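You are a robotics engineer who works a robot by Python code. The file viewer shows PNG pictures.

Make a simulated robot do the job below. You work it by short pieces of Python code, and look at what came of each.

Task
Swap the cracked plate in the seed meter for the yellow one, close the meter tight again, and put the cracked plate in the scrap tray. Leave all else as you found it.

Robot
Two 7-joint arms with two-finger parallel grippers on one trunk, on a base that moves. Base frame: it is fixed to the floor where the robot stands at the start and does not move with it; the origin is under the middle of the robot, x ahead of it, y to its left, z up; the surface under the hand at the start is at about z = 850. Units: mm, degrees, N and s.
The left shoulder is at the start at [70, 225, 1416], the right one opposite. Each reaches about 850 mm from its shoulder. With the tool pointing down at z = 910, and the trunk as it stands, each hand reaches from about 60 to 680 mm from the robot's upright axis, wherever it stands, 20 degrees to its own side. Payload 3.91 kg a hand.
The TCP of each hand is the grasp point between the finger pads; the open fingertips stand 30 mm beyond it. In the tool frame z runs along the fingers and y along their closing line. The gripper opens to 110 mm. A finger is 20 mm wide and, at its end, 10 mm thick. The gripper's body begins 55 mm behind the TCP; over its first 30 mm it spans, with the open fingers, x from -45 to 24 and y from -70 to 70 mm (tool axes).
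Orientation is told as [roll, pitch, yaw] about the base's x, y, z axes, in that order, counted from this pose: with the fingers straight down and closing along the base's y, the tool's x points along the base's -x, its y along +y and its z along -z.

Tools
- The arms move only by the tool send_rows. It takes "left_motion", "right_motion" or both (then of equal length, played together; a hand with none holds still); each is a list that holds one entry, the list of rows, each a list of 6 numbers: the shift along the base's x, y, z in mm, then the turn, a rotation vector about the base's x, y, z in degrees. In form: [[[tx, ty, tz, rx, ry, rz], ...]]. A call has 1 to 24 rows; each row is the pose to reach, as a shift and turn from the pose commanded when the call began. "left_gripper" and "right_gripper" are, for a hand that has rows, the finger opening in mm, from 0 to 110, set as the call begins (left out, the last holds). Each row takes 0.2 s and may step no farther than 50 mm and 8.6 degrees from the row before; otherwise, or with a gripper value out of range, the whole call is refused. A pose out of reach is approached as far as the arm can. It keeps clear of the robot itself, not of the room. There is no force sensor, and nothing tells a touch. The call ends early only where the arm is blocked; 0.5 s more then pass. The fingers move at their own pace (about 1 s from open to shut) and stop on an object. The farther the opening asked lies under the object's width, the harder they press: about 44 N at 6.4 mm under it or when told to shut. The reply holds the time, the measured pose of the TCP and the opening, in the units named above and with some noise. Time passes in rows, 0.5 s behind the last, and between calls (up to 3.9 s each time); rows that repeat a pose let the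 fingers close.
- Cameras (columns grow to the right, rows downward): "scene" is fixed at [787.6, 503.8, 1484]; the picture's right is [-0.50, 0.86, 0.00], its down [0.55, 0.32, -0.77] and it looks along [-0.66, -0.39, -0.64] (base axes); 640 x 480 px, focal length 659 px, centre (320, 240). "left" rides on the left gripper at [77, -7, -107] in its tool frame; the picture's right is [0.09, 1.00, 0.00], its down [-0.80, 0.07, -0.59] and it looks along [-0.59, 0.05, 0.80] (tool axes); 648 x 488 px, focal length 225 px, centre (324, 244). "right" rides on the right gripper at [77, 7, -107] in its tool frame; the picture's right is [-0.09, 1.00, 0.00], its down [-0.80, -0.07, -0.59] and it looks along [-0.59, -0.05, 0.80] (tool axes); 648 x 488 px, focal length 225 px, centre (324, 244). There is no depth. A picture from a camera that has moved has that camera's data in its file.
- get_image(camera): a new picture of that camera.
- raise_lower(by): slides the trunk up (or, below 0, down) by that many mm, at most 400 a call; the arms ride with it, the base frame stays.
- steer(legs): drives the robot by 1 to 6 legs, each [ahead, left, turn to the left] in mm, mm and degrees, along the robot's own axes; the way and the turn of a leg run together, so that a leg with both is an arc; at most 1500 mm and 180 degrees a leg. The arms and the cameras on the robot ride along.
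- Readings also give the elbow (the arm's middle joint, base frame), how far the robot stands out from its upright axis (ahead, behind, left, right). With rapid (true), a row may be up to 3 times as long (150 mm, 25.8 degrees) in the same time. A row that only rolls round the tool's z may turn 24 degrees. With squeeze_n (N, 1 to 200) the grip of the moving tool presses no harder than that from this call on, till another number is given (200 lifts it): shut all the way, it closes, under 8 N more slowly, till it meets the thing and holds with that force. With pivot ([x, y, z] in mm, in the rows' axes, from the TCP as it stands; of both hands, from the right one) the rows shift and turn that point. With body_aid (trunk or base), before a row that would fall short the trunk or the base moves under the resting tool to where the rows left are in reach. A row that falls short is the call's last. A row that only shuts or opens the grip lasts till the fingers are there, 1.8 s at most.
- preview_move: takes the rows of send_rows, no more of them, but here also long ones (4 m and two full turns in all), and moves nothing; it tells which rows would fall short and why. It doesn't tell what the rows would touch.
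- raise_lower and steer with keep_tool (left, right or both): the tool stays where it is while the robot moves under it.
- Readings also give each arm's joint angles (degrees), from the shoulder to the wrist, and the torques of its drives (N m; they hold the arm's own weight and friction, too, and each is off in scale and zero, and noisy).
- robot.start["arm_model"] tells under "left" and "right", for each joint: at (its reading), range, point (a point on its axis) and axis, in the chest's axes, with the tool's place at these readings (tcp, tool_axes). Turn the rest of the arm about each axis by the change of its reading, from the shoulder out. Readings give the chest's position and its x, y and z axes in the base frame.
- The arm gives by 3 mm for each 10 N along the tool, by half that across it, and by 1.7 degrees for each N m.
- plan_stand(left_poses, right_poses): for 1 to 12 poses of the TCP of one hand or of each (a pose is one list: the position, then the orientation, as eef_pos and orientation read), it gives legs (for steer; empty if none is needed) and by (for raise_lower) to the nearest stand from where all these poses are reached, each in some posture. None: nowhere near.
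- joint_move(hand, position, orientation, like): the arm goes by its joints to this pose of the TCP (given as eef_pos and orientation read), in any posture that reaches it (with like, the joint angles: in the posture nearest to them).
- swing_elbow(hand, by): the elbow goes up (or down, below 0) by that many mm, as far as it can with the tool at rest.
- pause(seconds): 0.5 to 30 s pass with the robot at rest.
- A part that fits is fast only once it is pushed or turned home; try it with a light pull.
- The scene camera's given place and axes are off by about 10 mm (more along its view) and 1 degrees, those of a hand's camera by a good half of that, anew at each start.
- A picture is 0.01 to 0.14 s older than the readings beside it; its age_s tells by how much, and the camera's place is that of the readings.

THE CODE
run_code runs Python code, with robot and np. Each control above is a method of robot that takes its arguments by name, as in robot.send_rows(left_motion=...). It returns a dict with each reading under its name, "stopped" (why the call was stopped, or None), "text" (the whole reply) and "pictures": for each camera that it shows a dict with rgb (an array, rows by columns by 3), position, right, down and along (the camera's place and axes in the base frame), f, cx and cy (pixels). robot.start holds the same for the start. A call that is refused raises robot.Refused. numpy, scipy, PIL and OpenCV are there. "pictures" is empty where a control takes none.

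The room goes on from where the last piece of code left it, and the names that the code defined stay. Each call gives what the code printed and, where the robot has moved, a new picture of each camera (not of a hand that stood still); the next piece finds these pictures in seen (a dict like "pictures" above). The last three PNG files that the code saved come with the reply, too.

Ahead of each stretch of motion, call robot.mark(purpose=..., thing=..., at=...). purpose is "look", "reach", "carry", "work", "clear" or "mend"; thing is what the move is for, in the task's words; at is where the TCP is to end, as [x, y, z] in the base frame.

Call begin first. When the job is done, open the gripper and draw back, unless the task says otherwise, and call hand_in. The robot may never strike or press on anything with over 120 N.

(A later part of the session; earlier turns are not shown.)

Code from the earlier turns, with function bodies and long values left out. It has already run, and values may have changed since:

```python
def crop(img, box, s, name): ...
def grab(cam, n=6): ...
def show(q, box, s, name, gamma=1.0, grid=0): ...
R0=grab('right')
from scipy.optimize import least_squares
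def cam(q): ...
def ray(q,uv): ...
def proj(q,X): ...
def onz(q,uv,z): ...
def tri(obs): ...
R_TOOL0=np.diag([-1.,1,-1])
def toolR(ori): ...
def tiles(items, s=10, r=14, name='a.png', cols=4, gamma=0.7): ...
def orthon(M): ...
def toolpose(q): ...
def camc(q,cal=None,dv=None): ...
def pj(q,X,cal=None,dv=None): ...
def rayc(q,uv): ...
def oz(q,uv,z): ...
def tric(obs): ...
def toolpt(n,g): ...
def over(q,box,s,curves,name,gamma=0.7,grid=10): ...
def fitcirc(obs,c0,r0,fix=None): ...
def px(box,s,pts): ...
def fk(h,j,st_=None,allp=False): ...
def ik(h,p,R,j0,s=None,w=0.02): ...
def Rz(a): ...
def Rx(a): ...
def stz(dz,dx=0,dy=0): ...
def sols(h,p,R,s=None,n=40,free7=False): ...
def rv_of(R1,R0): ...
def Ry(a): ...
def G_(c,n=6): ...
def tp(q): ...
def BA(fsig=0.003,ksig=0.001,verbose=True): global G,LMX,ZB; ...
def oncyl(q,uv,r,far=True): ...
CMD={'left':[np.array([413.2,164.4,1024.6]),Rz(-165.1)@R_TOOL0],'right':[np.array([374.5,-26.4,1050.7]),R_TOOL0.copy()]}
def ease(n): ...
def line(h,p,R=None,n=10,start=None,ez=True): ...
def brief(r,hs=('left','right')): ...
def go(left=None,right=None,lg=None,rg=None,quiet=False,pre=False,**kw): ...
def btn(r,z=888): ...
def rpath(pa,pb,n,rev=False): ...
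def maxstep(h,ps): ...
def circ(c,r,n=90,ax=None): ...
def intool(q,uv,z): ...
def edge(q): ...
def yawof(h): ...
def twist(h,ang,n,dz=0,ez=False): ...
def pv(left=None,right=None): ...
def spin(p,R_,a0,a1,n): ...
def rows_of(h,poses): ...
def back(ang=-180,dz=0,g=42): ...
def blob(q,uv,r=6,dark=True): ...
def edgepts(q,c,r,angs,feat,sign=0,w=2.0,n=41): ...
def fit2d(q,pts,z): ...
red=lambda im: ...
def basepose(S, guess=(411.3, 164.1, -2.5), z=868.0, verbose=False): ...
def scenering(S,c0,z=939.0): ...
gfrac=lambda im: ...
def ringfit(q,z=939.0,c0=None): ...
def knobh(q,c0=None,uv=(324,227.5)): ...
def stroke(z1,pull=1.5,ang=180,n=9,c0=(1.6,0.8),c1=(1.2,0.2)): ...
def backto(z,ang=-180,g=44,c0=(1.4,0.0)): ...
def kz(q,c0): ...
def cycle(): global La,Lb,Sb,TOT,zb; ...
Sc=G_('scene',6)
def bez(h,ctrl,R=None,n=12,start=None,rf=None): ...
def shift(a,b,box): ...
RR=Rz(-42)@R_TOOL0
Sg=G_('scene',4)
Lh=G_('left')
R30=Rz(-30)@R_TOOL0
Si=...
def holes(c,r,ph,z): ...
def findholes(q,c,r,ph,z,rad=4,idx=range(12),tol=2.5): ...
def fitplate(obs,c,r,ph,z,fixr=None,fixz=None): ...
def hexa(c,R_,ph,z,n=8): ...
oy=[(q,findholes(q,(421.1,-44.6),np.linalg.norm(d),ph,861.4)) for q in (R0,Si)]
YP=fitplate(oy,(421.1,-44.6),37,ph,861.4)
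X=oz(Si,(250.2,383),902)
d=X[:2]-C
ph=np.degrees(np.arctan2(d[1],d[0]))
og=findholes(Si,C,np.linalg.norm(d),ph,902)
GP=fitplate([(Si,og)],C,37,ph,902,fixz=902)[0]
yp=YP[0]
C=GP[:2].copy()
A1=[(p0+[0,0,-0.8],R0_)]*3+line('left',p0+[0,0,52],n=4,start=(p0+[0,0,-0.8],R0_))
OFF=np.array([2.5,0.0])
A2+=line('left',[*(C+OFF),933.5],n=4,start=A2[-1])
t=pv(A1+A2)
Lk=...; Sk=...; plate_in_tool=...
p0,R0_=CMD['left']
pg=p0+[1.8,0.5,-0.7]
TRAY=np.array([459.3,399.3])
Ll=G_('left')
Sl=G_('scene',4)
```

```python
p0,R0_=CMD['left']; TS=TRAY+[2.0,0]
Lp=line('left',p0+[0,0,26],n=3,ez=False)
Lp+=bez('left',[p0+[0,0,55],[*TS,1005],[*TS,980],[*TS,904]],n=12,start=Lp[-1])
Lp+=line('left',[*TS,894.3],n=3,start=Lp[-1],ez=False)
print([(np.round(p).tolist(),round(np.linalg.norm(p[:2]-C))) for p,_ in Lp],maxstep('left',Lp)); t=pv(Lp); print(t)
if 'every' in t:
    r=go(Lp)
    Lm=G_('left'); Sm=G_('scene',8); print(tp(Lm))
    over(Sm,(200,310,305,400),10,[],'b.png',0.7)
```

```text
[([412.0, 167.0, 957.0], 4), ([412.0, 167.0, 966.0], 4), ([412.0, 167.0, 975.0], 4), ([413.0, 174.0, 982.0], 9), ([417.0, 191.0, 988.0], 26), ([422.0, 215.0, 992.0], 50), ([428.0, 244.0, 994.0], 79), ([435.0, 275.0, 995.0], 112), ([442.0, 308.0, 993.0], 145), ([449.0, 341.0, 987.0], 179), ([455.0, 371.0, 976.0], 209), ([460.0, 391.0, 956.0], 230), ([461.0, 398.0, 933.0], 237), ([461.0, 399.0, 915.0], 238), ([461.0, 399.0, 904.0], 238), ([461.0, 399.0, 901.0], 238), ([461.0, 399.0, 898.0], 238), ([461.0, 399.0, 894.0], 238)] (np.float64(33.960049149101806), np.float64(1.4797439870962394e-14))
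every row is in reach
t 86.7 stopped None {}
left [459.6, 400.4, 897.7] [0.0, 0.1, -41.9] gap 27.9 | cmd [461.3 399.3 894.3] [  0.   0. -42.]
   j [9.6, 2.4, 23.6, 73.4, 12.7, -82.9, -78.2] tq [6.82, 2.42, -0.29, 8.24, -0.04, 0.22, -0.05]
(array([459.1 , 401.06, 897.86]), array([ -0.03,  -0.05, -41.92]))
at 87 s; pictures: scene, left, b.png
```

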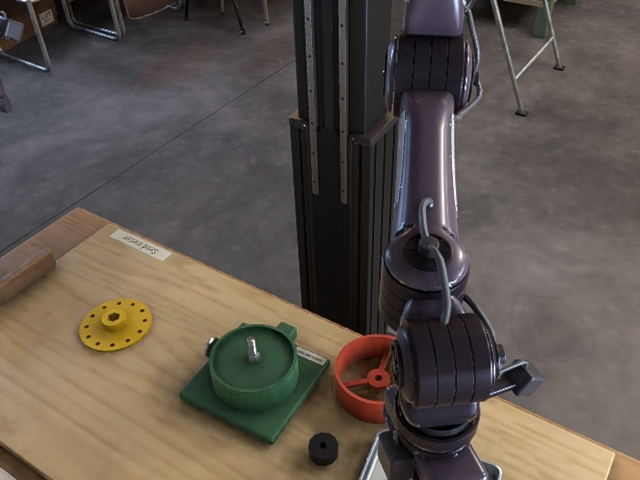

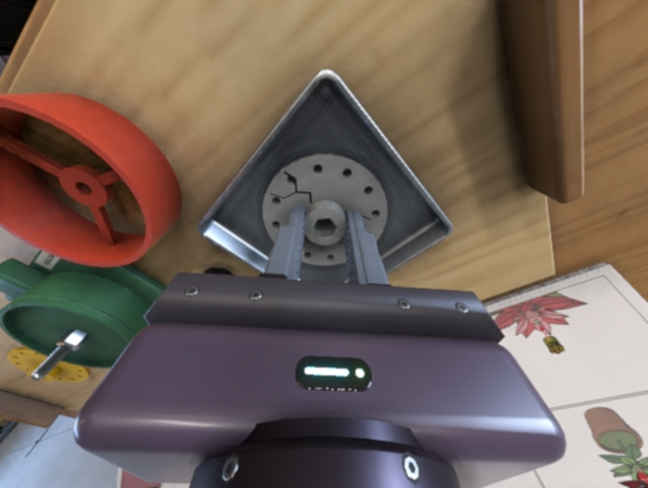

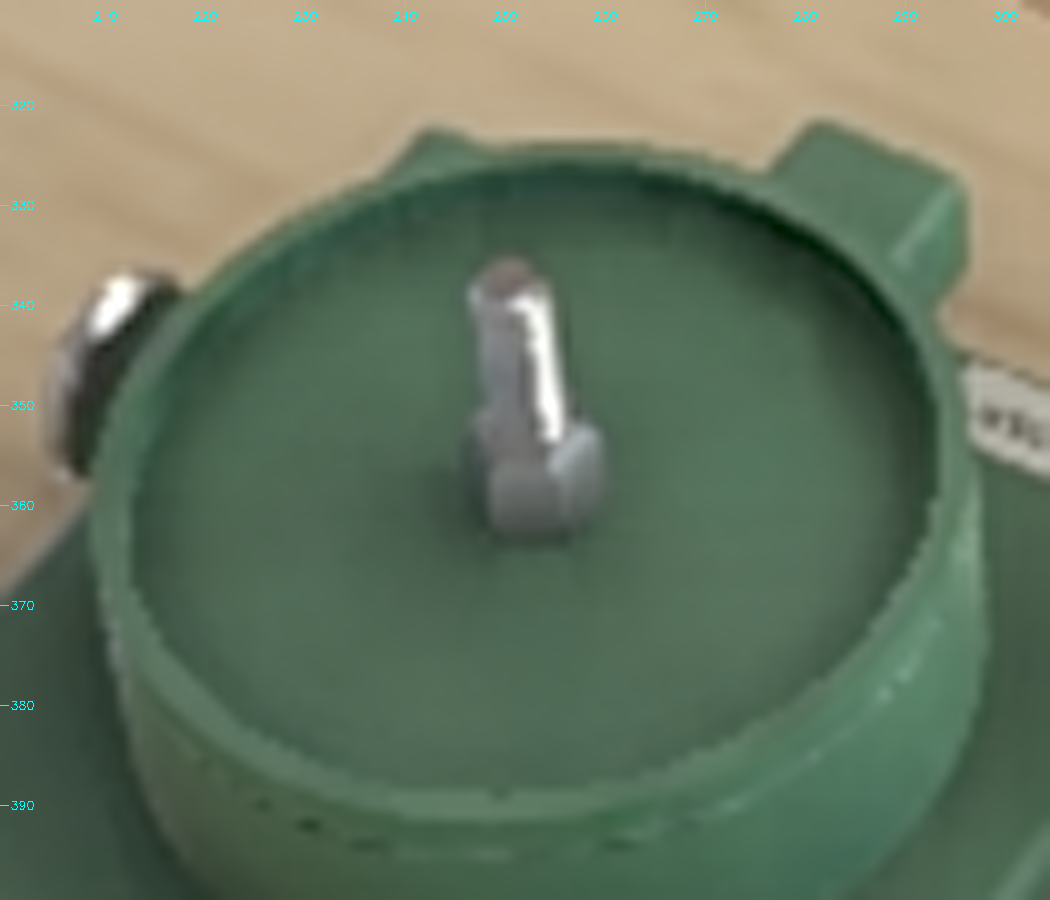

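```python
p0,R0_=CMD['left']; Y=yp[:2]; RY=Rz(-42-22.6)@R_TOOL0; YS=Y+[2.5,0.5]
A1=[(p0+[0,0,2],R0_)]*3
B=bez('left',[p0+[0,0,85],[450,350,1005],[*C,1000],[YS[0],YS[1]+20,1000],[*YS,985],[*YS,915]],RY,n=17,start=A1[-1])
B+=line('left',[*YS,893.0],n=3,start=B[-1],ez=False)
B[-3]=(np.array([*YS,905.]),RY); B[-2]=(np.array([*YS,897.5]),RY)
print([(np.round(p).tolist(),round(np.linalg.norm(p[:2]-C))) for p,_ in B],maxstep('left',A1+B)); t=pv(A1+B); print(t)
```

```text
[([461.0, 399.0, 908.0], 238), ([460.0, 395.0, 927.0], 234), ([458.0, 383.0, 949.0], 221), ([453.0, 358.0, 967.0], 196), ([447.0, 325.0, 979.0], 163), ([442.0, 287.0, 987.0], 125), ([437.0, 247.0, 992.0], 85), ([432.0, 204.0, 994.0], 44), ([428.0, 161.0, 995.0], 22), ([426.0, 118.0, 994.0], 52), ([424.0, 77.0, 991.0], 92), ([423.0, 38.0, 987.0], 130), ([423.0, 3.0, 979.0], 164), ([423.0, -25.0, 966.0], 192), ([424.0, -40.0, 946.0], 208), ([424.0, -44.0, 927.0], 211), ([424.0, -44.0, 915.0], 212), ([424.0, -44.0, 905.0], 212), ([424.0, -44.0, 898.0], 212), ([424.0, -44.0, 893.0], 212)] (np.float64(43.401060026401886), np.float64(1.8262161612049939))
every row is in reach
at 87 s; pictures: scene
```

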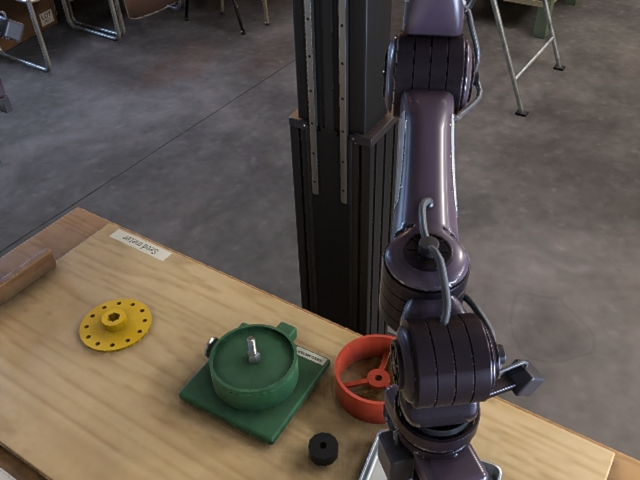

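```python
robot.mark(purpose="reach",thing="yellow plate",at=B[-1][0].tolist())
r=go(A1+B,lg=48)
Ln=G_('left'); Sn=G_('scene',4); Rn=G_('right',3)
print(tp(Ln),plate_in_tool(Ln,Y,yp[3],yp[4],tol=6,rad=6))
over(Ln,(230,130,420,290),6,[holes(Y,37.03,yp[3],yp[4])],'a.png',0.7)
over(Sn,(340,400,520,480),5,[],'b.png',0.7)
```

```text
t 92.2 stopped None {}
left [419.3, -44.7, 893.9] [0.1, 0.3, -64.4] gap 48.1 | cmd [423.72 -44.   893.  ] [  0.    0.  -64.6]
   j [9.8, -7.7, -37.4, 69.7, 2.5, -82.0, -28.7] tq [7.3, -7.07, 0.08, 10.1, -0.06, 0.15, -0.09]
(array([420.21, -42.93, 894.02]), array([  0.17,   0.22, -64.29])) (array([-0.83,  1.41, 33.18]), np.float64(161.67326284078166), array([421.88, -42.91,  37.03,  97.38, 860.84]), np.float64(0.13), [0, 1, 2, 3, 5, 6, 7, 8, 10, 11])
at 92 s; pictures: scene, left, a.png, b.png
```

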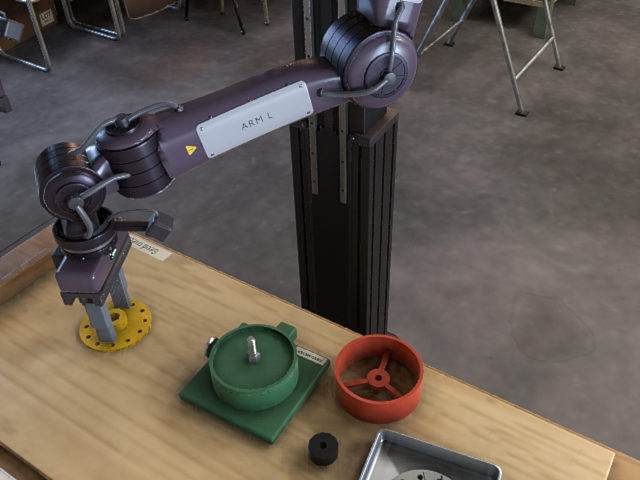

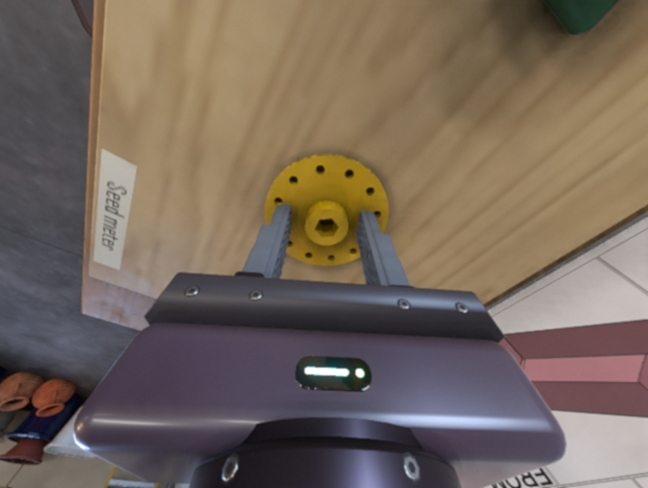

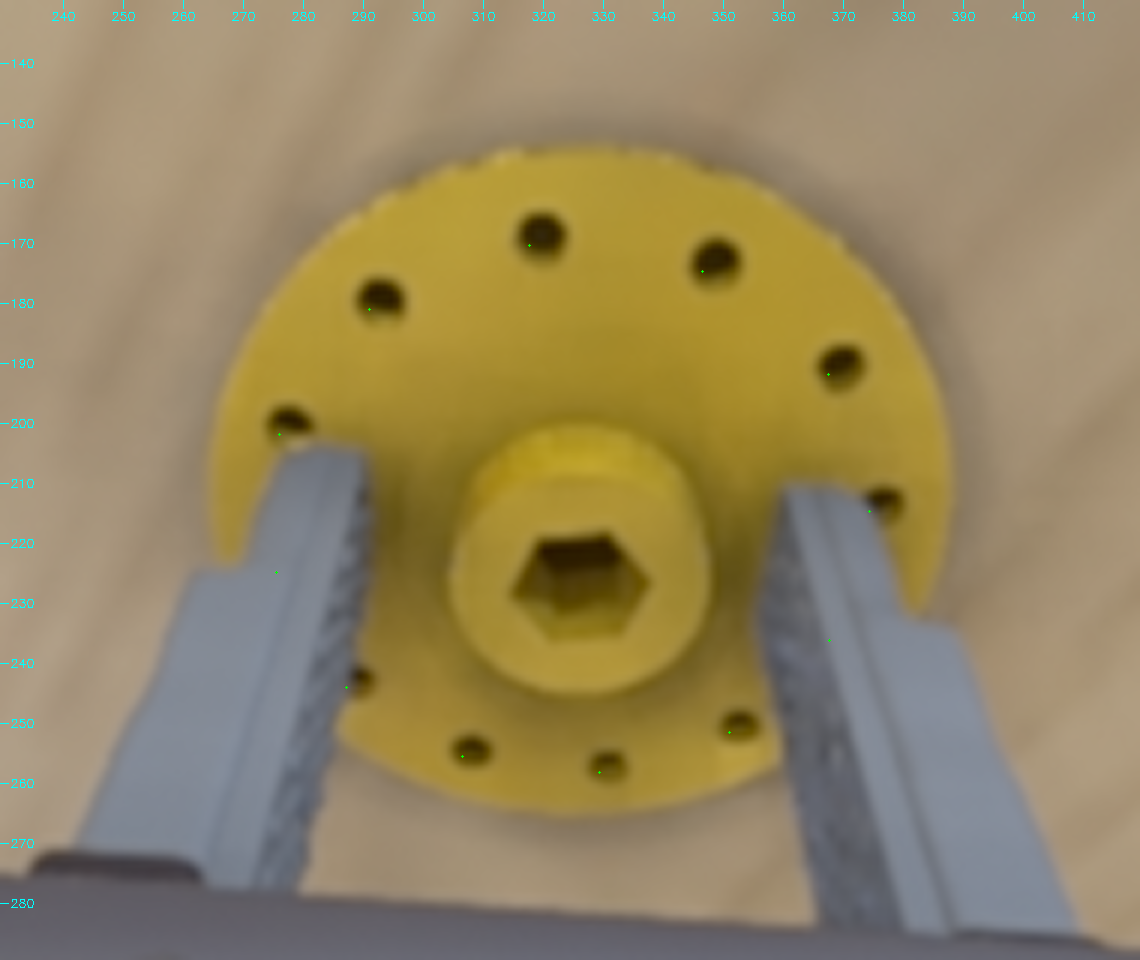

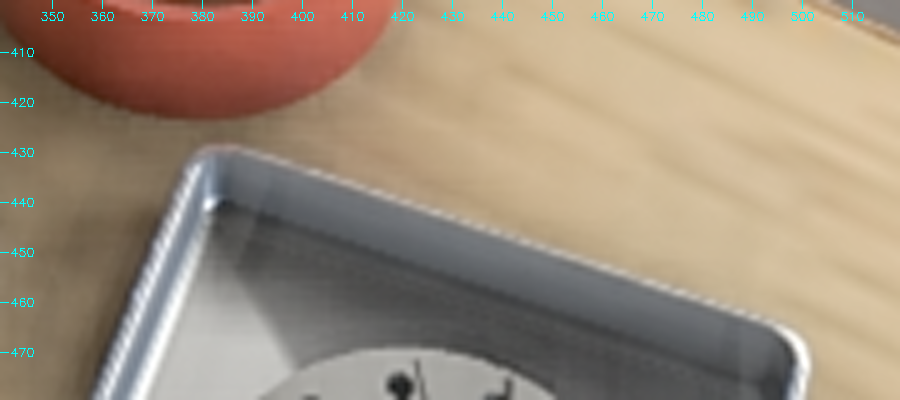

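```python
p0,R0_=CMD['left']; pg=p0+[1.25,0,-0.3]; RI=Rz(-41.7)@R_TOOL0
PI=np.array([410.6,167.4])
A=[(pg,R0_)]*5
B=bez('left',[pg+[0,0,85],[416,40,1000],[*PI,1000],[*PI,979]],RI,n=13,start=A[-1])
print([(np.round(p).tolist(),round(np.linalg.norm(p[:2]-C))) for p,_ in B],maxstep('left',A+B)); t=pv(A+B); print(t)
if 'every' in t:
    robot.mark(purpose="carry",thing="yellow plate",at=[*PI,933])
    r=go(A+B,lg=0)
    Lo=G_('left'); So=G_('scene',6)
    pit=plate_in_tool(Lo,C,0.08,947,tol=6,rad=6); print(tp(Lo),pit)
    o=findholes(So,C,37.03,0.08,pit[2][4],tol=3); print(fitplate([(So,o)],C,37.03,0.08,947,fixr=37.03,fixz=pit[2][4]))
    over(Lo,(230,110,420,290),6,[circ([*C,902],49.7),circ([*C,902],46.2)],'a.png',0.7)
    over(So,(190,270,320,420),7,[circ([*C,902],49.7)],'b.png',0.7)
```

```text
[([425.0, -44.0, 901.0], 211), ([425.0, -41.0, 916.0], 209), ([424.0, -34.0, 934.0], 202), ([423.0, -20.0, 952.0], 188), ([421.0, 0.0, 968.0], 167), ([419.0, 26.0, 979.0], 142), ([417.0, 53.0, 986.0], 115), ([415.0, 80.0, 991.0], 87), ([414.0, 106.0, 992.0], 61), ([413.0, 129.0, 992.0], 38), ([411.0, 148.0, 990.0], 19), ([411.0, 162.0, 985.0], 6), ([411.0, 167.0, 979.0], 3)] (np.float64(28.207689874237243), np.float64(2.418206645425569))
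every row is in reach
t 96.3 stopped None {}
left [406.1, 167.6, 978.8] [0.2, 0.2, -41.5] gap 28.4 | cmd [410.6 167.4 979. ] [  0.    0.  -41.7]
   j [-7.8, 2.4, -11.2, 105.5, 5.0, -97.3, -35.0] tq [5.54, -1.75, 0.36, 10.6, -0.06, 0.18, -0.12]
(array([404.73, 166.96, 978.71]), array([  0.16,   0.01, -41.59])) (array([-0.42,  0.22, 32.7 ]), np.float64(41.72804944670568), array([405.25, 166.91,  37.03,   0.14, 946.02]), np.float64(0.09), [2, 3, 4, 5, 6, 7])
(array([403.83, 165.73,  37.03,   0.24, 946.02]), np.float64(0.04926169372026834), 4)
at 96 s; pictures: scene, left, a.png, b.png
```

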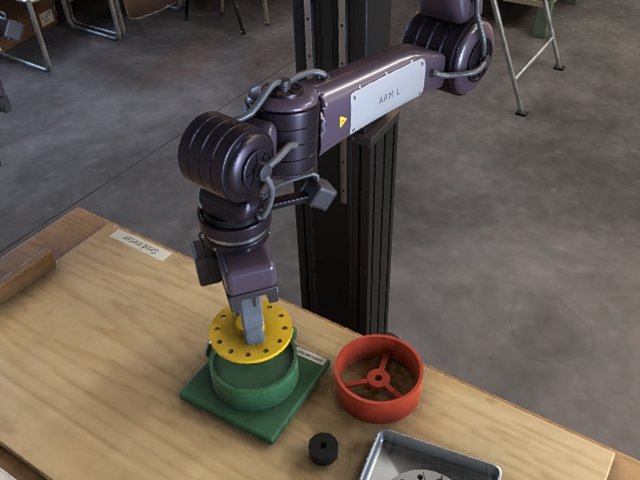

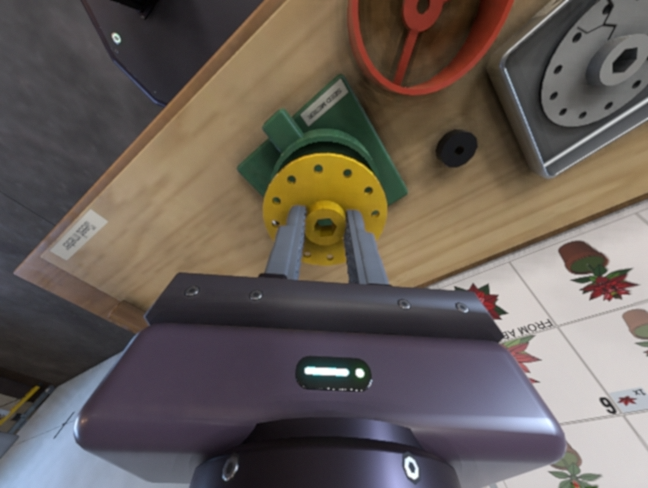

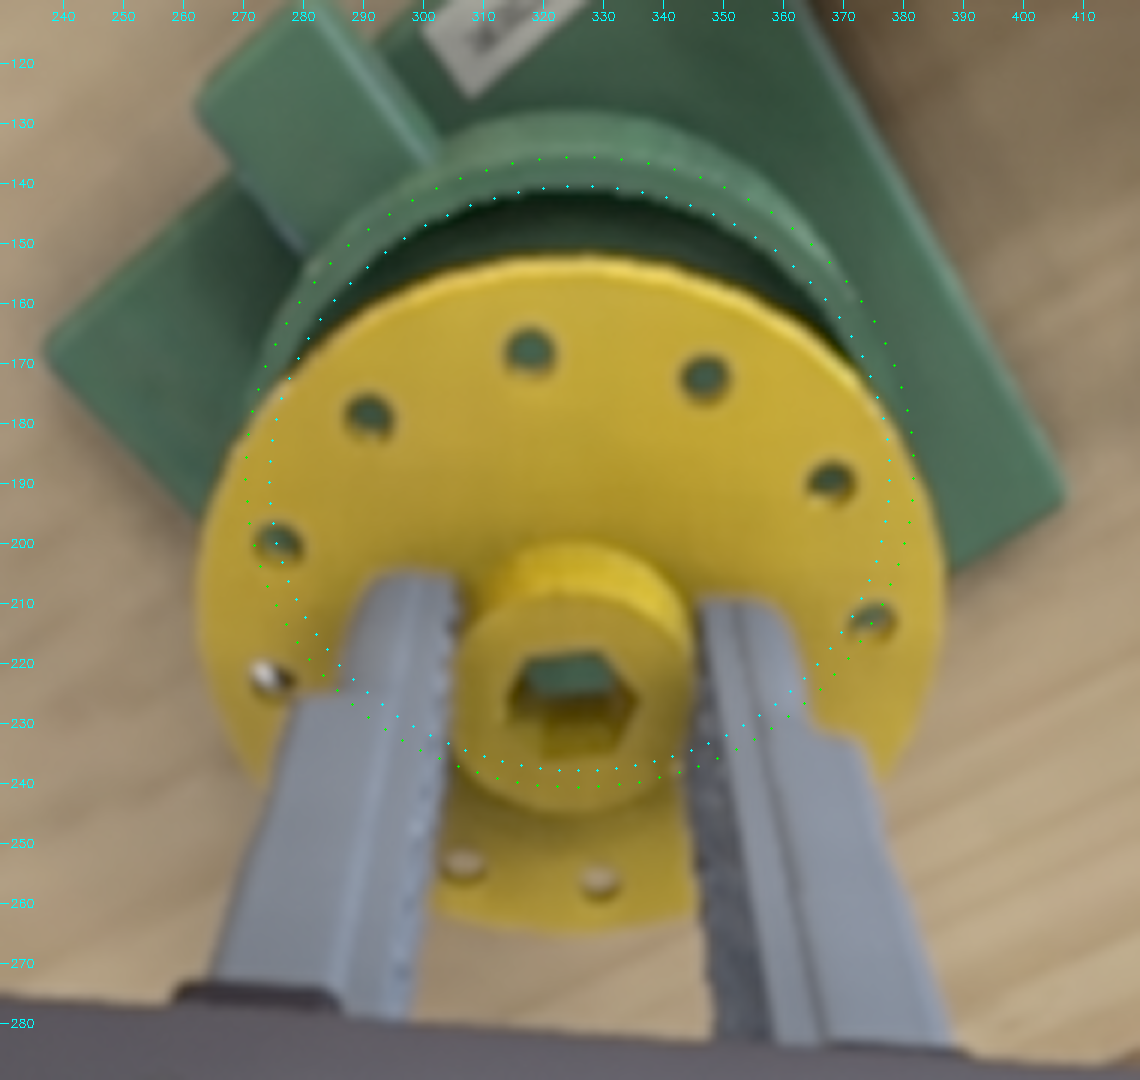

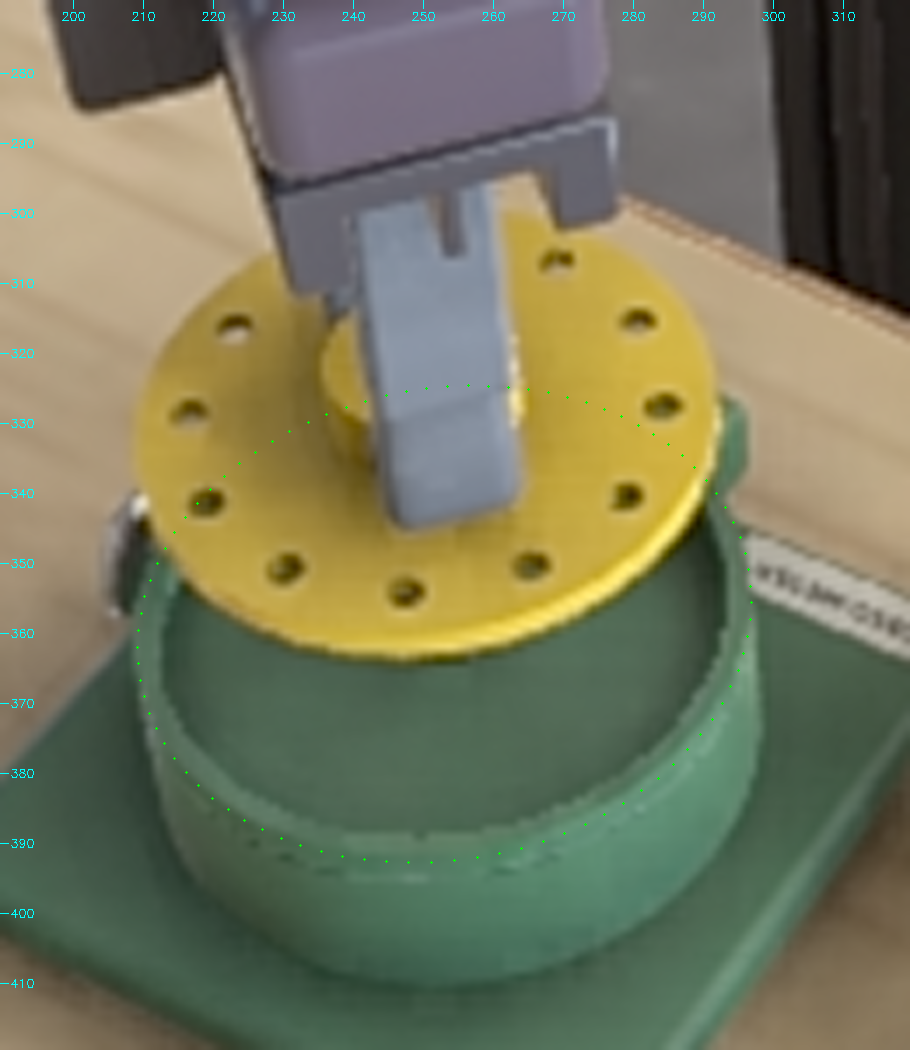

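```python
p0,R0_=CMD['left']; p1=p0+[2.6,0.4,-3]
r=go([(p1,R0_)]+line('left',[p1[0],p1[1],949.5],n=4,start=(p1,R0_)))
Lq=G_('left'); Sq=G_('scene',6)
pit=plate_in_tool(Lq,C,0.08,917,tol=6,rad=6); print(tp(Lq),pit)
o=findholes(Sq,C,37.03,0.08,917,tol=3.5); print([i for i,_ in o],fitplate([(Sq,o)],C,37.03,0.08,917,fixr=37.03,fixz=pit[2][4]))
o=findholes(Sl,C,37.03,0.08,917,tol=3.5); print('grey at lift',fitplate([(Sl,o)],C,37.03,0.08,917,fixr=37.03,fixz=917.2))
for box in ((228,160,262,200),(372,165,422,215),(300,70,360,135)): print(shift(Ll,Lq,box),shift(Lk,Lq,box))
over(Lq,(260,130,390,270),8,[],'a.png',0.7)
```

```text
t 97.6 stopped None {}
left [410.2, 168.1, 952.2] [0.2, 0.1, -41.5] gap 28.4 | cmd [413.2 167.8 949.5] [  0.    0.  -41.7]
   j [-7.3, 1.8, -10.8, 100.4, 4.7, -92.6, -35.3] tq [4.9, -1.4, -0.23, 10.57, 0.05, 0.17, 0.01]
(array([410.06, 167.61, 950.49]), array([  0.13,  -0.06, -41.61])) (array([-0.49,  0.19, 32.7 ]), np.float64(41.74961961745961), array([410.62, 167.47,  37.03,   0.14, 917.79]), np.float64(0.07), [2, 3, 4, 5, 6, 7, 8, 11])
[0, 1, 2, 3, 4, 5, 6, 7, 8, 9, 10, 11] (array([409.19, 167.06,  37.03,  -0.01, 917.79]), np.float64(0.12754608464092598), 13)
grey at lift (array([408.59, 166.9 ,  37.03,   0.16, 917.2 ]), np.float64(0.13368348217704806), 13)
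[-1.61 -1.7 ] [  0.73 -10.1 ]
[-0.36  0.  ] [-1.87 -1.33]
[-1.55 -0.97] [-5.75 -5.89]
at 98 s; pictures: scene, left, a.png
```

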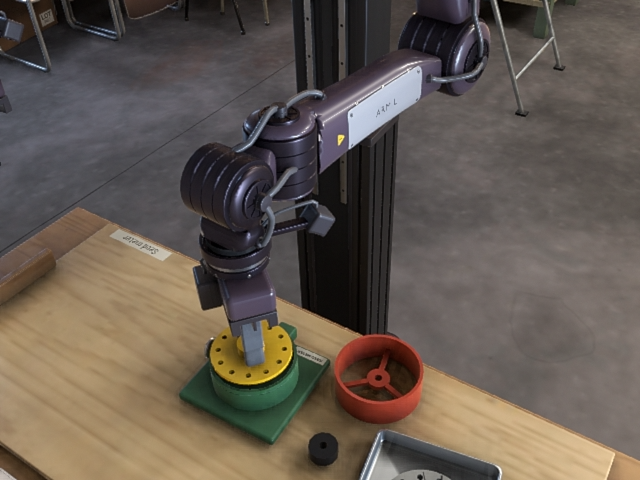

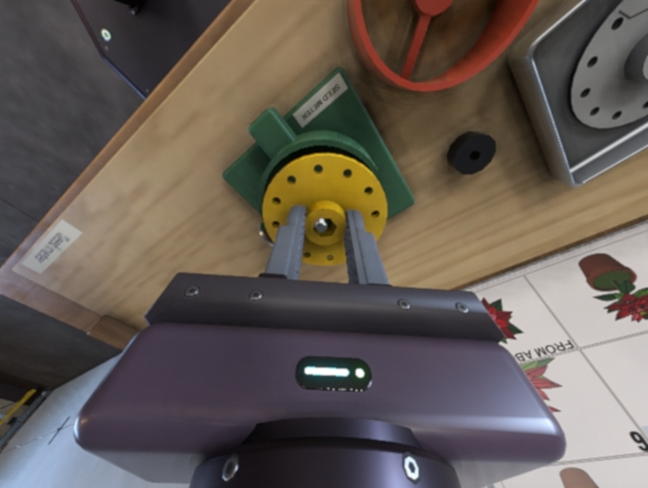

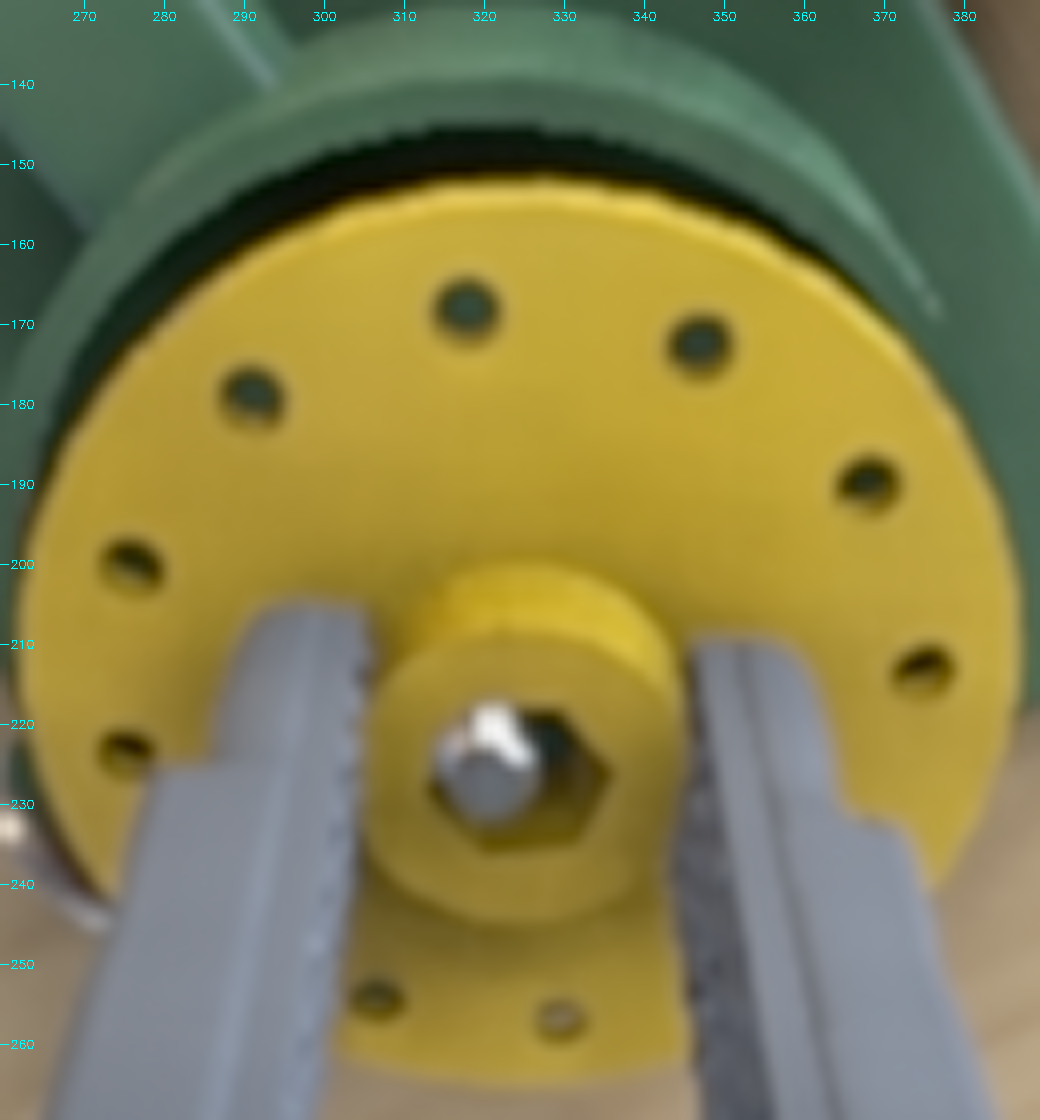

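```python
p,Rt=toolpose(Lq)
for zt in (16,17,18):
    s=intool(Lq,(320.3,227.3),zt); d=s-np.array([*pit[0][:2],zt]); print(zt,s,'world',Rt@d)
for z in (917,918,919): print(fitplate([(Sq,findholes(Sq,C,37.03,0.08,917,tol=3.5)[:12])],C,37.03,0.08,917,fixr=37.03,fixz=z)[0])
# stud top in the empty meter, from the scene camera, for the assumed centre
for z in (932,933,934): print(z,oz(Sm,(250.4,337.5),z))
# green rim (inner edge) in the hand camera
pts=edgepts(Lq,[*C+[1,1],902],46.3,tp(Lq)[1][2]+180+np.arange(-50,31,3),lambda im:im[...,1],sign=1,w=2.5)
X=np.array([oz(Lq,u,902)[:2] for u in pts]); s=least_squares(lambda x:np.linalg.norm(X-x,axis=1)-46.3,C,loss='soft_l1',f_scale=0.2); print(s.x,np.median(np.abs(s.fun)),len(X),'plate',pit[2][:2])
```

```text
16 [ 1.85 -2.85 16.  ] world [-3.76 -0.72 -0.01]
17 [ 1.23 -2.81 17.  ] world [-3.28 -1.11 -0.01]
18 [ 0.6  -2.78 18.  ] world [-2.79 -1.5  -0.01]
[408.68 166.62  37.03  -0.02 917.  ]
[409.33 167.18  37.03  -0.01 918.  ]
[409.97 167.74  37.03  -0.   919.  ]
932 [405.54 165.29 932.  ]
933 [406.23 165.89 933.  ]
934 [406.92 166.48 934.  ]
[408.55 166.29] 0.1653841985740172 26 plate [410.62 167.47]
at 98 s; pictures: none, as the robot has not moved
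```

```python
p0,R0_=CMD['left']
r=go(line('left',p0+[-2.4,-1.1,-3.5],n=2))
Lq=G_('left'); Sq=G_('scene',6)
pit=plate_in_tool(Lq,C,0.08,914,tol=6,rad=6); print(tp(Lq),pit)
o=findholes(Sq,C,37.03,0.08,914,tol=3.5)[:12]
for z in (913.5,914.5,915.5): print(fitplate([(Sq,o)],C,37.03,0.08,914,fixr=37.03,fixz=z)[0])
pts=edgepts(Lq,[*C,902],46.3,tp(Lq)[1][2]+180+np.arange(-50,41,3),lambda im:im[...,1],sign=1,w=2.5)
X=np.array([oz(Lq,u,902)[:2] for u in pts]); s=least_squares(lambda x:np.linalg.norm(X-x,axis=1)-46.3,C,loss='soft_l1',f_scale=0.2); print(s.x,np.median(np.abs(s.fun)),len(X),'plate',pit[2][:2])
p,Rt=toolpose(Lq)
over(Lq,(295,195,355,255),16,[circ([*pit[2][:2],934],3)],'a.png',0.7,5)
```

```text
t 98.2 stopped None {}
left [407.4, 167.7, 947.2] [0.2, 0.2, -41.5] gap 28.4 | cmd [410.8 166.7 946. ] [  0.    0.  -41.7]
   j [-7.9, 1.9, -11.0, 100.3, 4.7, -92.0, -35.1] tq [4.99, -0.97, -0.04, 10.86, 0.05, 0.15, -0.02]
(array([406.91, 168.65, 947.07]), array([  0.26,   0.04, -41.58])) (array([-0.55,  0.2 , 32.9 ]), np.float64(41.70834477059955), array([407.54, 168.57,  37.03,   0.13, 914.17]), np.float64(0.1), [2, 3, 4, 5, 6, 7, 8, 10, 11])
[406.16 166.31  37.03   0.06 913.5 ]
[406.81 166.87  37.03   0.07 914.5 ]
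[407.45 167.44  37.03   0.07 915.5 ]
[408.2  167.92] 0.107350855203876 29 plate [407.54 168.57]
at 98 s; pictures: scene, left, a.png
```

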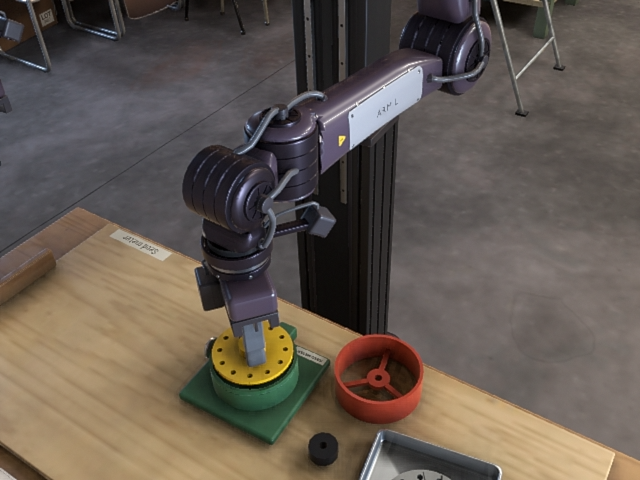

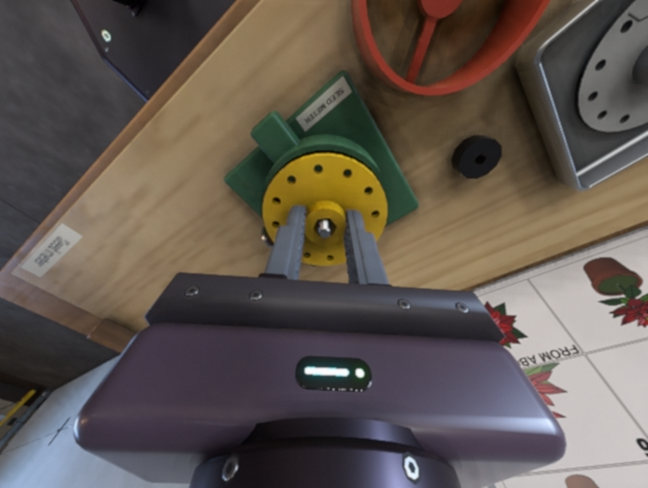

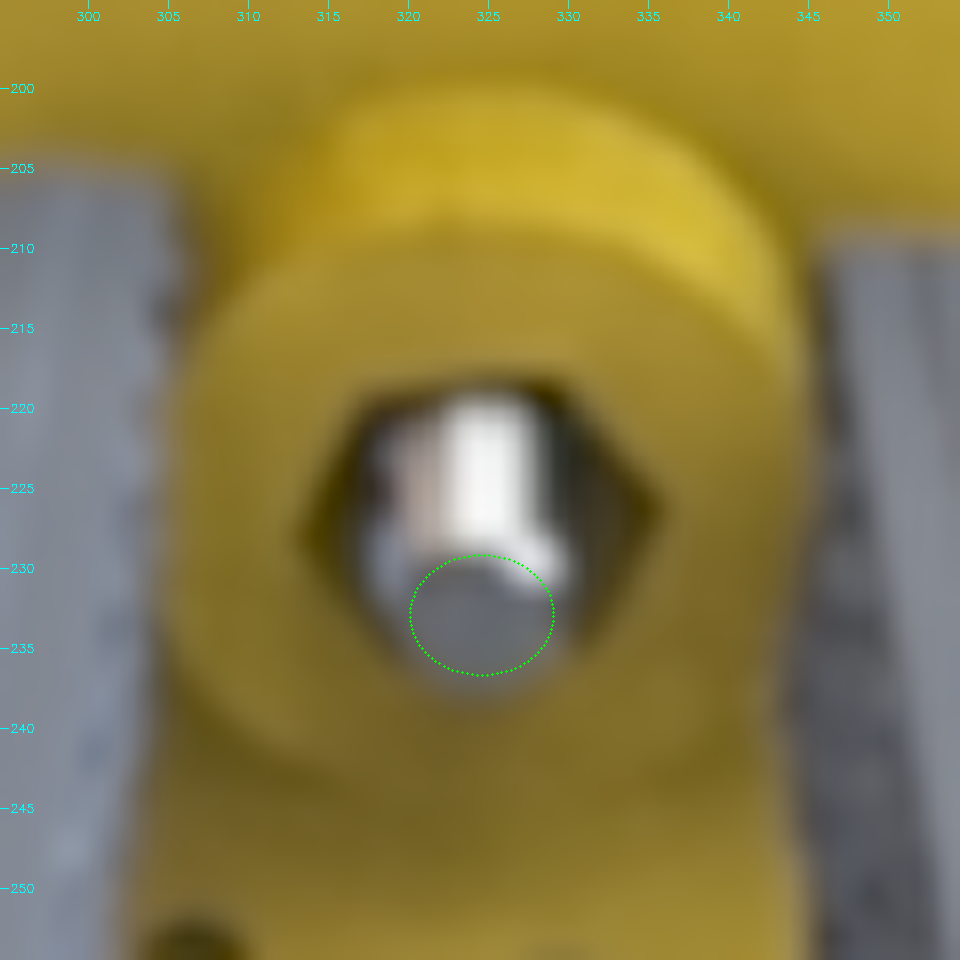

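```python
p0,R0_=CMD['left']
r=go(line('left',[p0[0]+0.1,p0[1]-0.4,932.5],n=6,ez=False))
Lr=G_('left'); Sr=G_('scene',6)
pit=plate_in_tool(Lr,C,0.08,902,tol=6,rad=6); print(tp(Lr),pit)
o=findholes(Sr,C,37.03,0.08,902,tol=3.5)[:12]
print(fitplate([(Sr,o)],C,37.03,0.08,902,fixr=37.03,fixz=902)[0],shift(Sk,Sr,(180,385,215,415)),shift(Sk,Sr,(250,415,300,448)))
over(Lr,(230,130,420,290),6,[],'a.png',0.7)
over(Sr,(190,290,320,420),7,[],'b.png',0.7)
```

```text
t 99.8 stopped None {}
left [407.7, 165.9, 934.0] [0.2, 0.3, -41.5] gap 28.4 | cmd [410.9 166.3 932.5] [  0.    0.  -41.7]
   j [-7.5, 1.8, -11.2, 98.0, 4.7, -90.1, -34.9] tq [5.53, -2.0, -0.75, 11.03, -0.06, 0.41, -0.02]
(array([407.9 , 166.18, 934.06]), array([  0.22,   0.2 , -41.49])) (array([-0.5 ,  0.19, 32.8 ]), np.float64(41.74851105588367), array([408.4 , 166.16,  37.03,   0.25, 901.26]), np.float64(0.06), [2, 3, 4, 5, 6, 7, 8, 10, 11])
[407.42 166.16  37.03   0.23 902.  ] [0.05 0.01] [-0.01  0.  ]
at 100 s; pictures: scene, left, a.png, b.png
```

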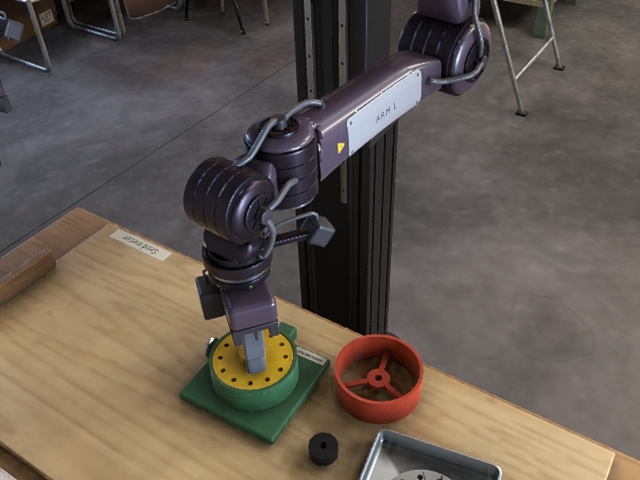

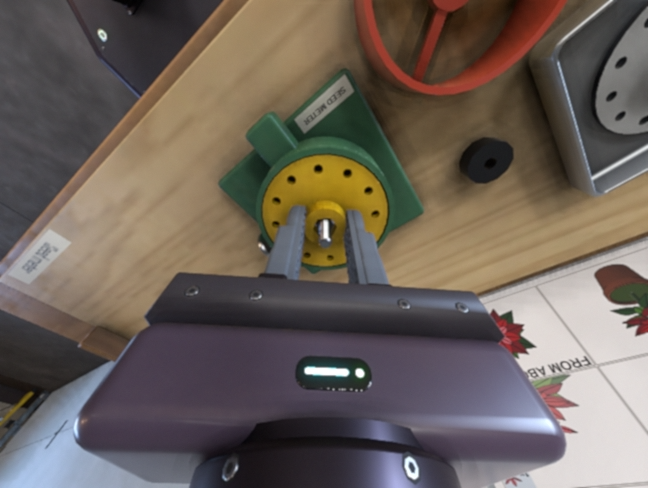

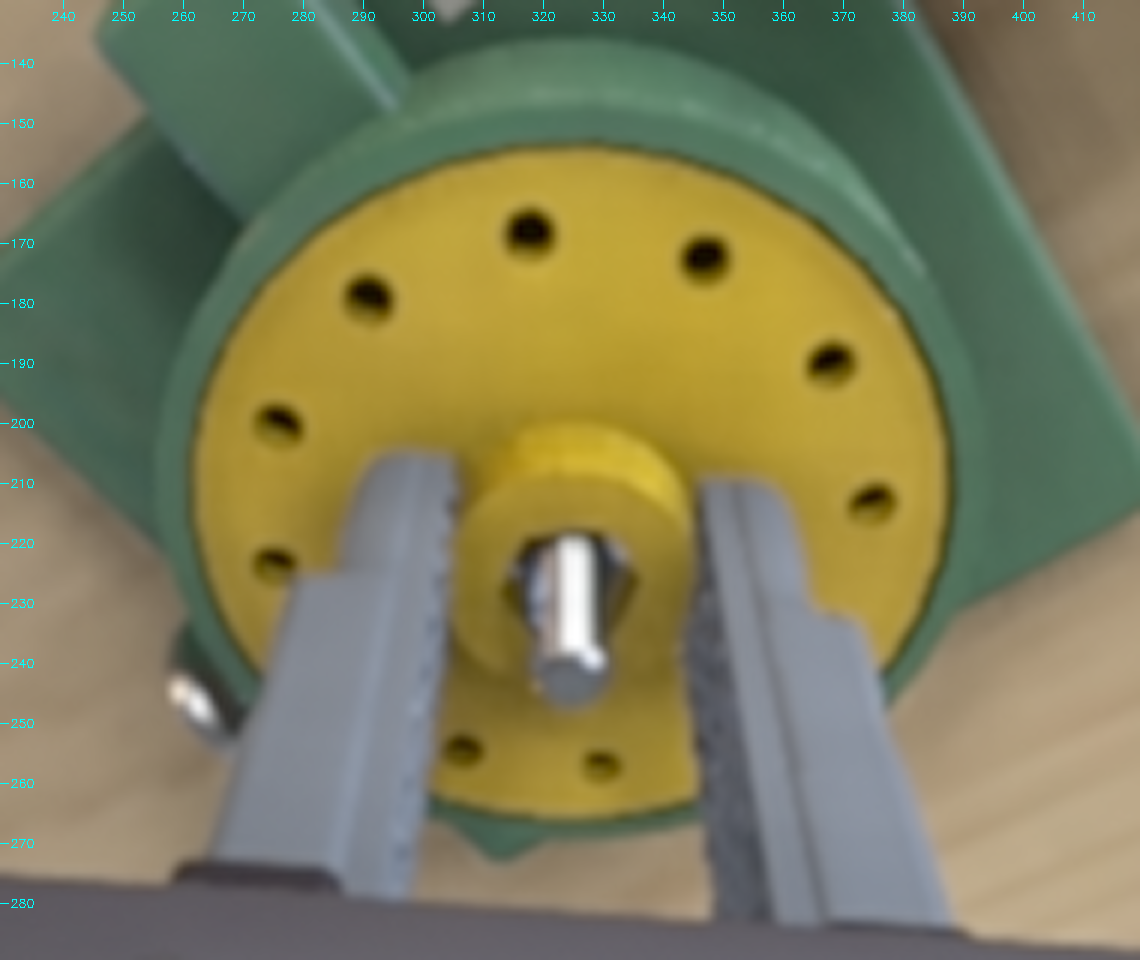

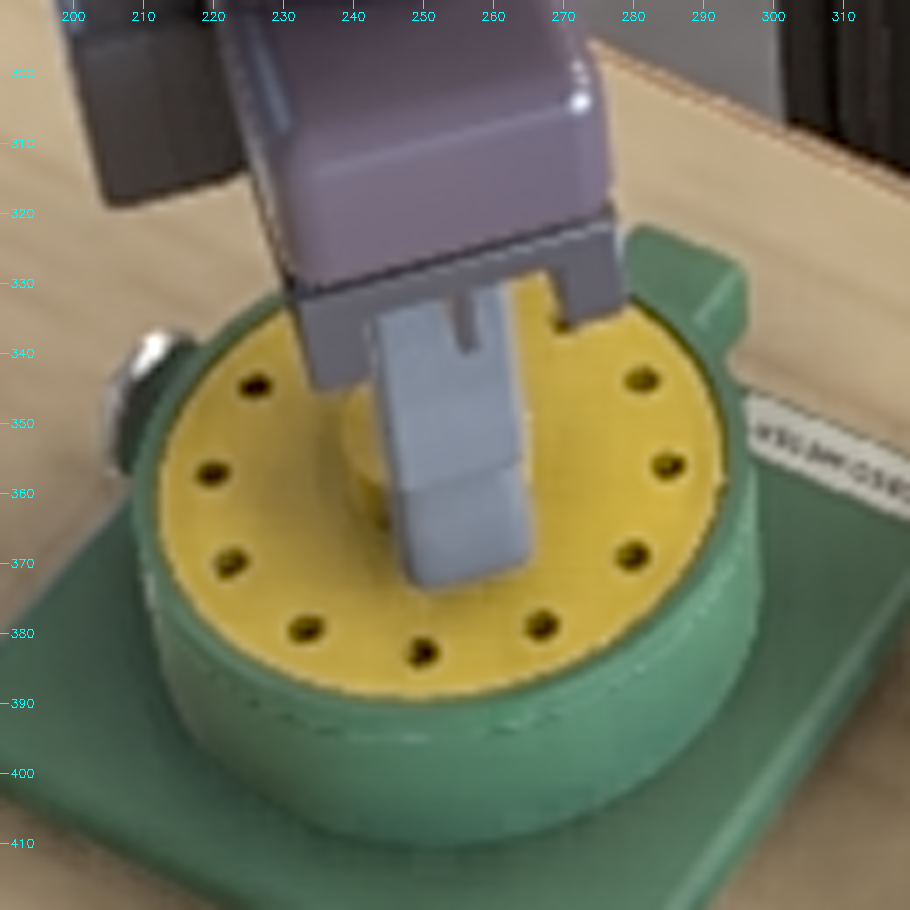

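```python
p0,R0_=CMD['left']
robot.mark(purpose="work",thing="yellow plate",at=(p0+[0,0,-2]).tolist())
r=go([(p0+[0,0,-2.2],R0_)])
Ss=G_('scene',6); print('moved',shift(Sr,Ss,(212,350,242,388)),shift(Sr,Ss,(268,345,292,385)))
print('ring on board',scenering(Ss,(345.5,293),z=893.7), 'was on meter',scenering(Sg,C),scenering(Sc,C))
```

```text
t 100.2 stopped None {}
left [407.7, 166.0, 933.6] [0.2, 0.2, -41.5] gap 28.4 | cmd [410.9 166.3 930.3] [  0.    0.  -41.7]
   j [-7.5, 1.6, -10.9, 97.8, 4.6, -90.0, -35.1] tq [3.65, -2.7, -0.62, 9.03, -0.25, 0.34, -0.11]
moved [0.09 0.26] [0.  0.3]
ring on board (array([345.42, 294.88]), np.float64(0.12504528936808157), 44) was on meter (array([406.83, 166.25]), np.float64(0.11289099229563249), 34) (array([406.77, 166.15]), np.float64(0.12818403498619801), 41)
at 100 s; pictures: scene
```

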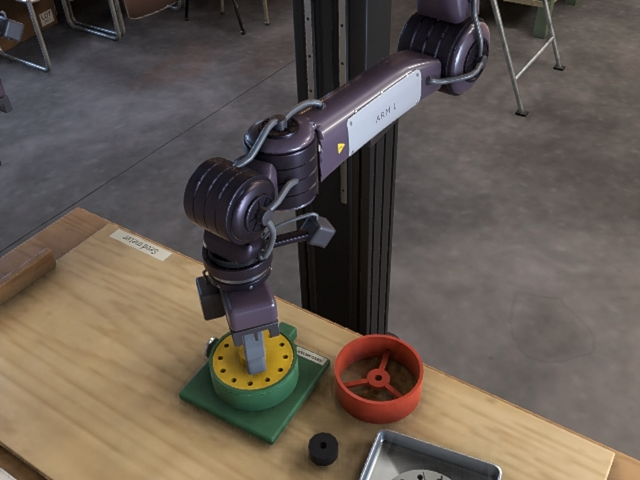

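```python
p0,R0_=CMD['left']; RS2=np.array([348.6,295.5])
A=[(p0+[0,0,2.5],R0_)]*3
B=bez('left',[p0+[0,0,70],[385,215,990],[*RS2,985],[*RS2,935]],R30,n=11,start=A[-1])
B+=line('left',[*RS2,903.3],n=4,start=B[-1],ez=False)
B[-4:]=[(np.array([*RS2,z]),R30) for z in (923,913,906,903.3)]
print([(np.round(p).tolist(),round(np.linalg.norm(p[:2]-C))) for p,_ in B],maxstep('left',A+B)); t=pv(A+B); print(t)
if 'every' in t:
    robot.mark(purpose="reach",thing="red hopper ring of the seed meter",at=B[-1][0].tolist())
    r=go(A+B,lg=110)
    Lt=G_('left'); St=G_('scene',6)
    x=ringfit(Lt,z=893.7,c0=np.array([346,295.])); p,Rt=toolpose(Lt); print(x,tp(Lt),Rt.T@(np.array([*x[0][:2],893.7])-p))
    x=ringfit(Lh,z=948.5,c0=np.array([408.5,167])); p,Rt=toolpose(Lh); print('held before',x,Rt.T@(np.array([*x[0][:2],948.5])-p))
    o=findholes(St,C,37.03,0.08,902,tol=3.5)[:12]
    print(fitplate([(St,o)],C,37.03,0.08,902,fixr=37.03))
    over(St,(190,290,320,420),7,[],'b.png',0.7)
```

```text
[([411.0, 167.0, 941.0], 3), ([410.0, 169.0, 954.0], 3), ([405.0, 177.0, 970.0], 10), ([397.0, 194.0, 981.0], 29), ([386.0, 215.0, 985.0], 53), ([376.0, 238.0, 983.0], 77), ([366.0, 259.0, 977.0], 101), ([357.0, 277.0, 968.0], 121), ([351.0, 289.0, 955.0], 135), ([349.0, 295.0, 943.0], 140), ([349.0, 296.0, 935.0], 141), ([349.0, 296.0, 923.0], 141), ([349.0, 296.0, 913.0], 141), ([349.0, 296.0, 906.0], 141), ([349.0, 296.0, 903.0], 141)] (np.float64(24.67085226088753), np.float64(1.4592036063110276))
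every row is in reach
t 104.2 stopped None {}
left [347.3, 297.1, 906.1] [0.1, 0.1, -30.0] gap 109.7 | cmd [348.6 295.5 903.3] [  0.   0. -30.]
   j [-17.2, -4.8, 12.7, 102.1, 7.6, -84.0, -51.2] tq [2.83, 0.17, -0.4, 10.72, 0.12, 0.16, 0.01]
(array([345.25, 295.78,  45.15]), np.float64(0.26761559233597865), 60) (array([346.98, 296.55, 905.41]), array([  0.22,   0.01, -29.98])) [ 1.12 -1.58 11.71]
held before (array([408.58, 166.63,  46.06]), np.float64(0.06584174271972998), 46) [ 0.01  0.22 10.57]
(array([407.72, 166.36,  37.03,   0.32, 901.86]), np.float64(0.04337985378649023), 12)
at 104 s; pictures: scene, left, b.png
```

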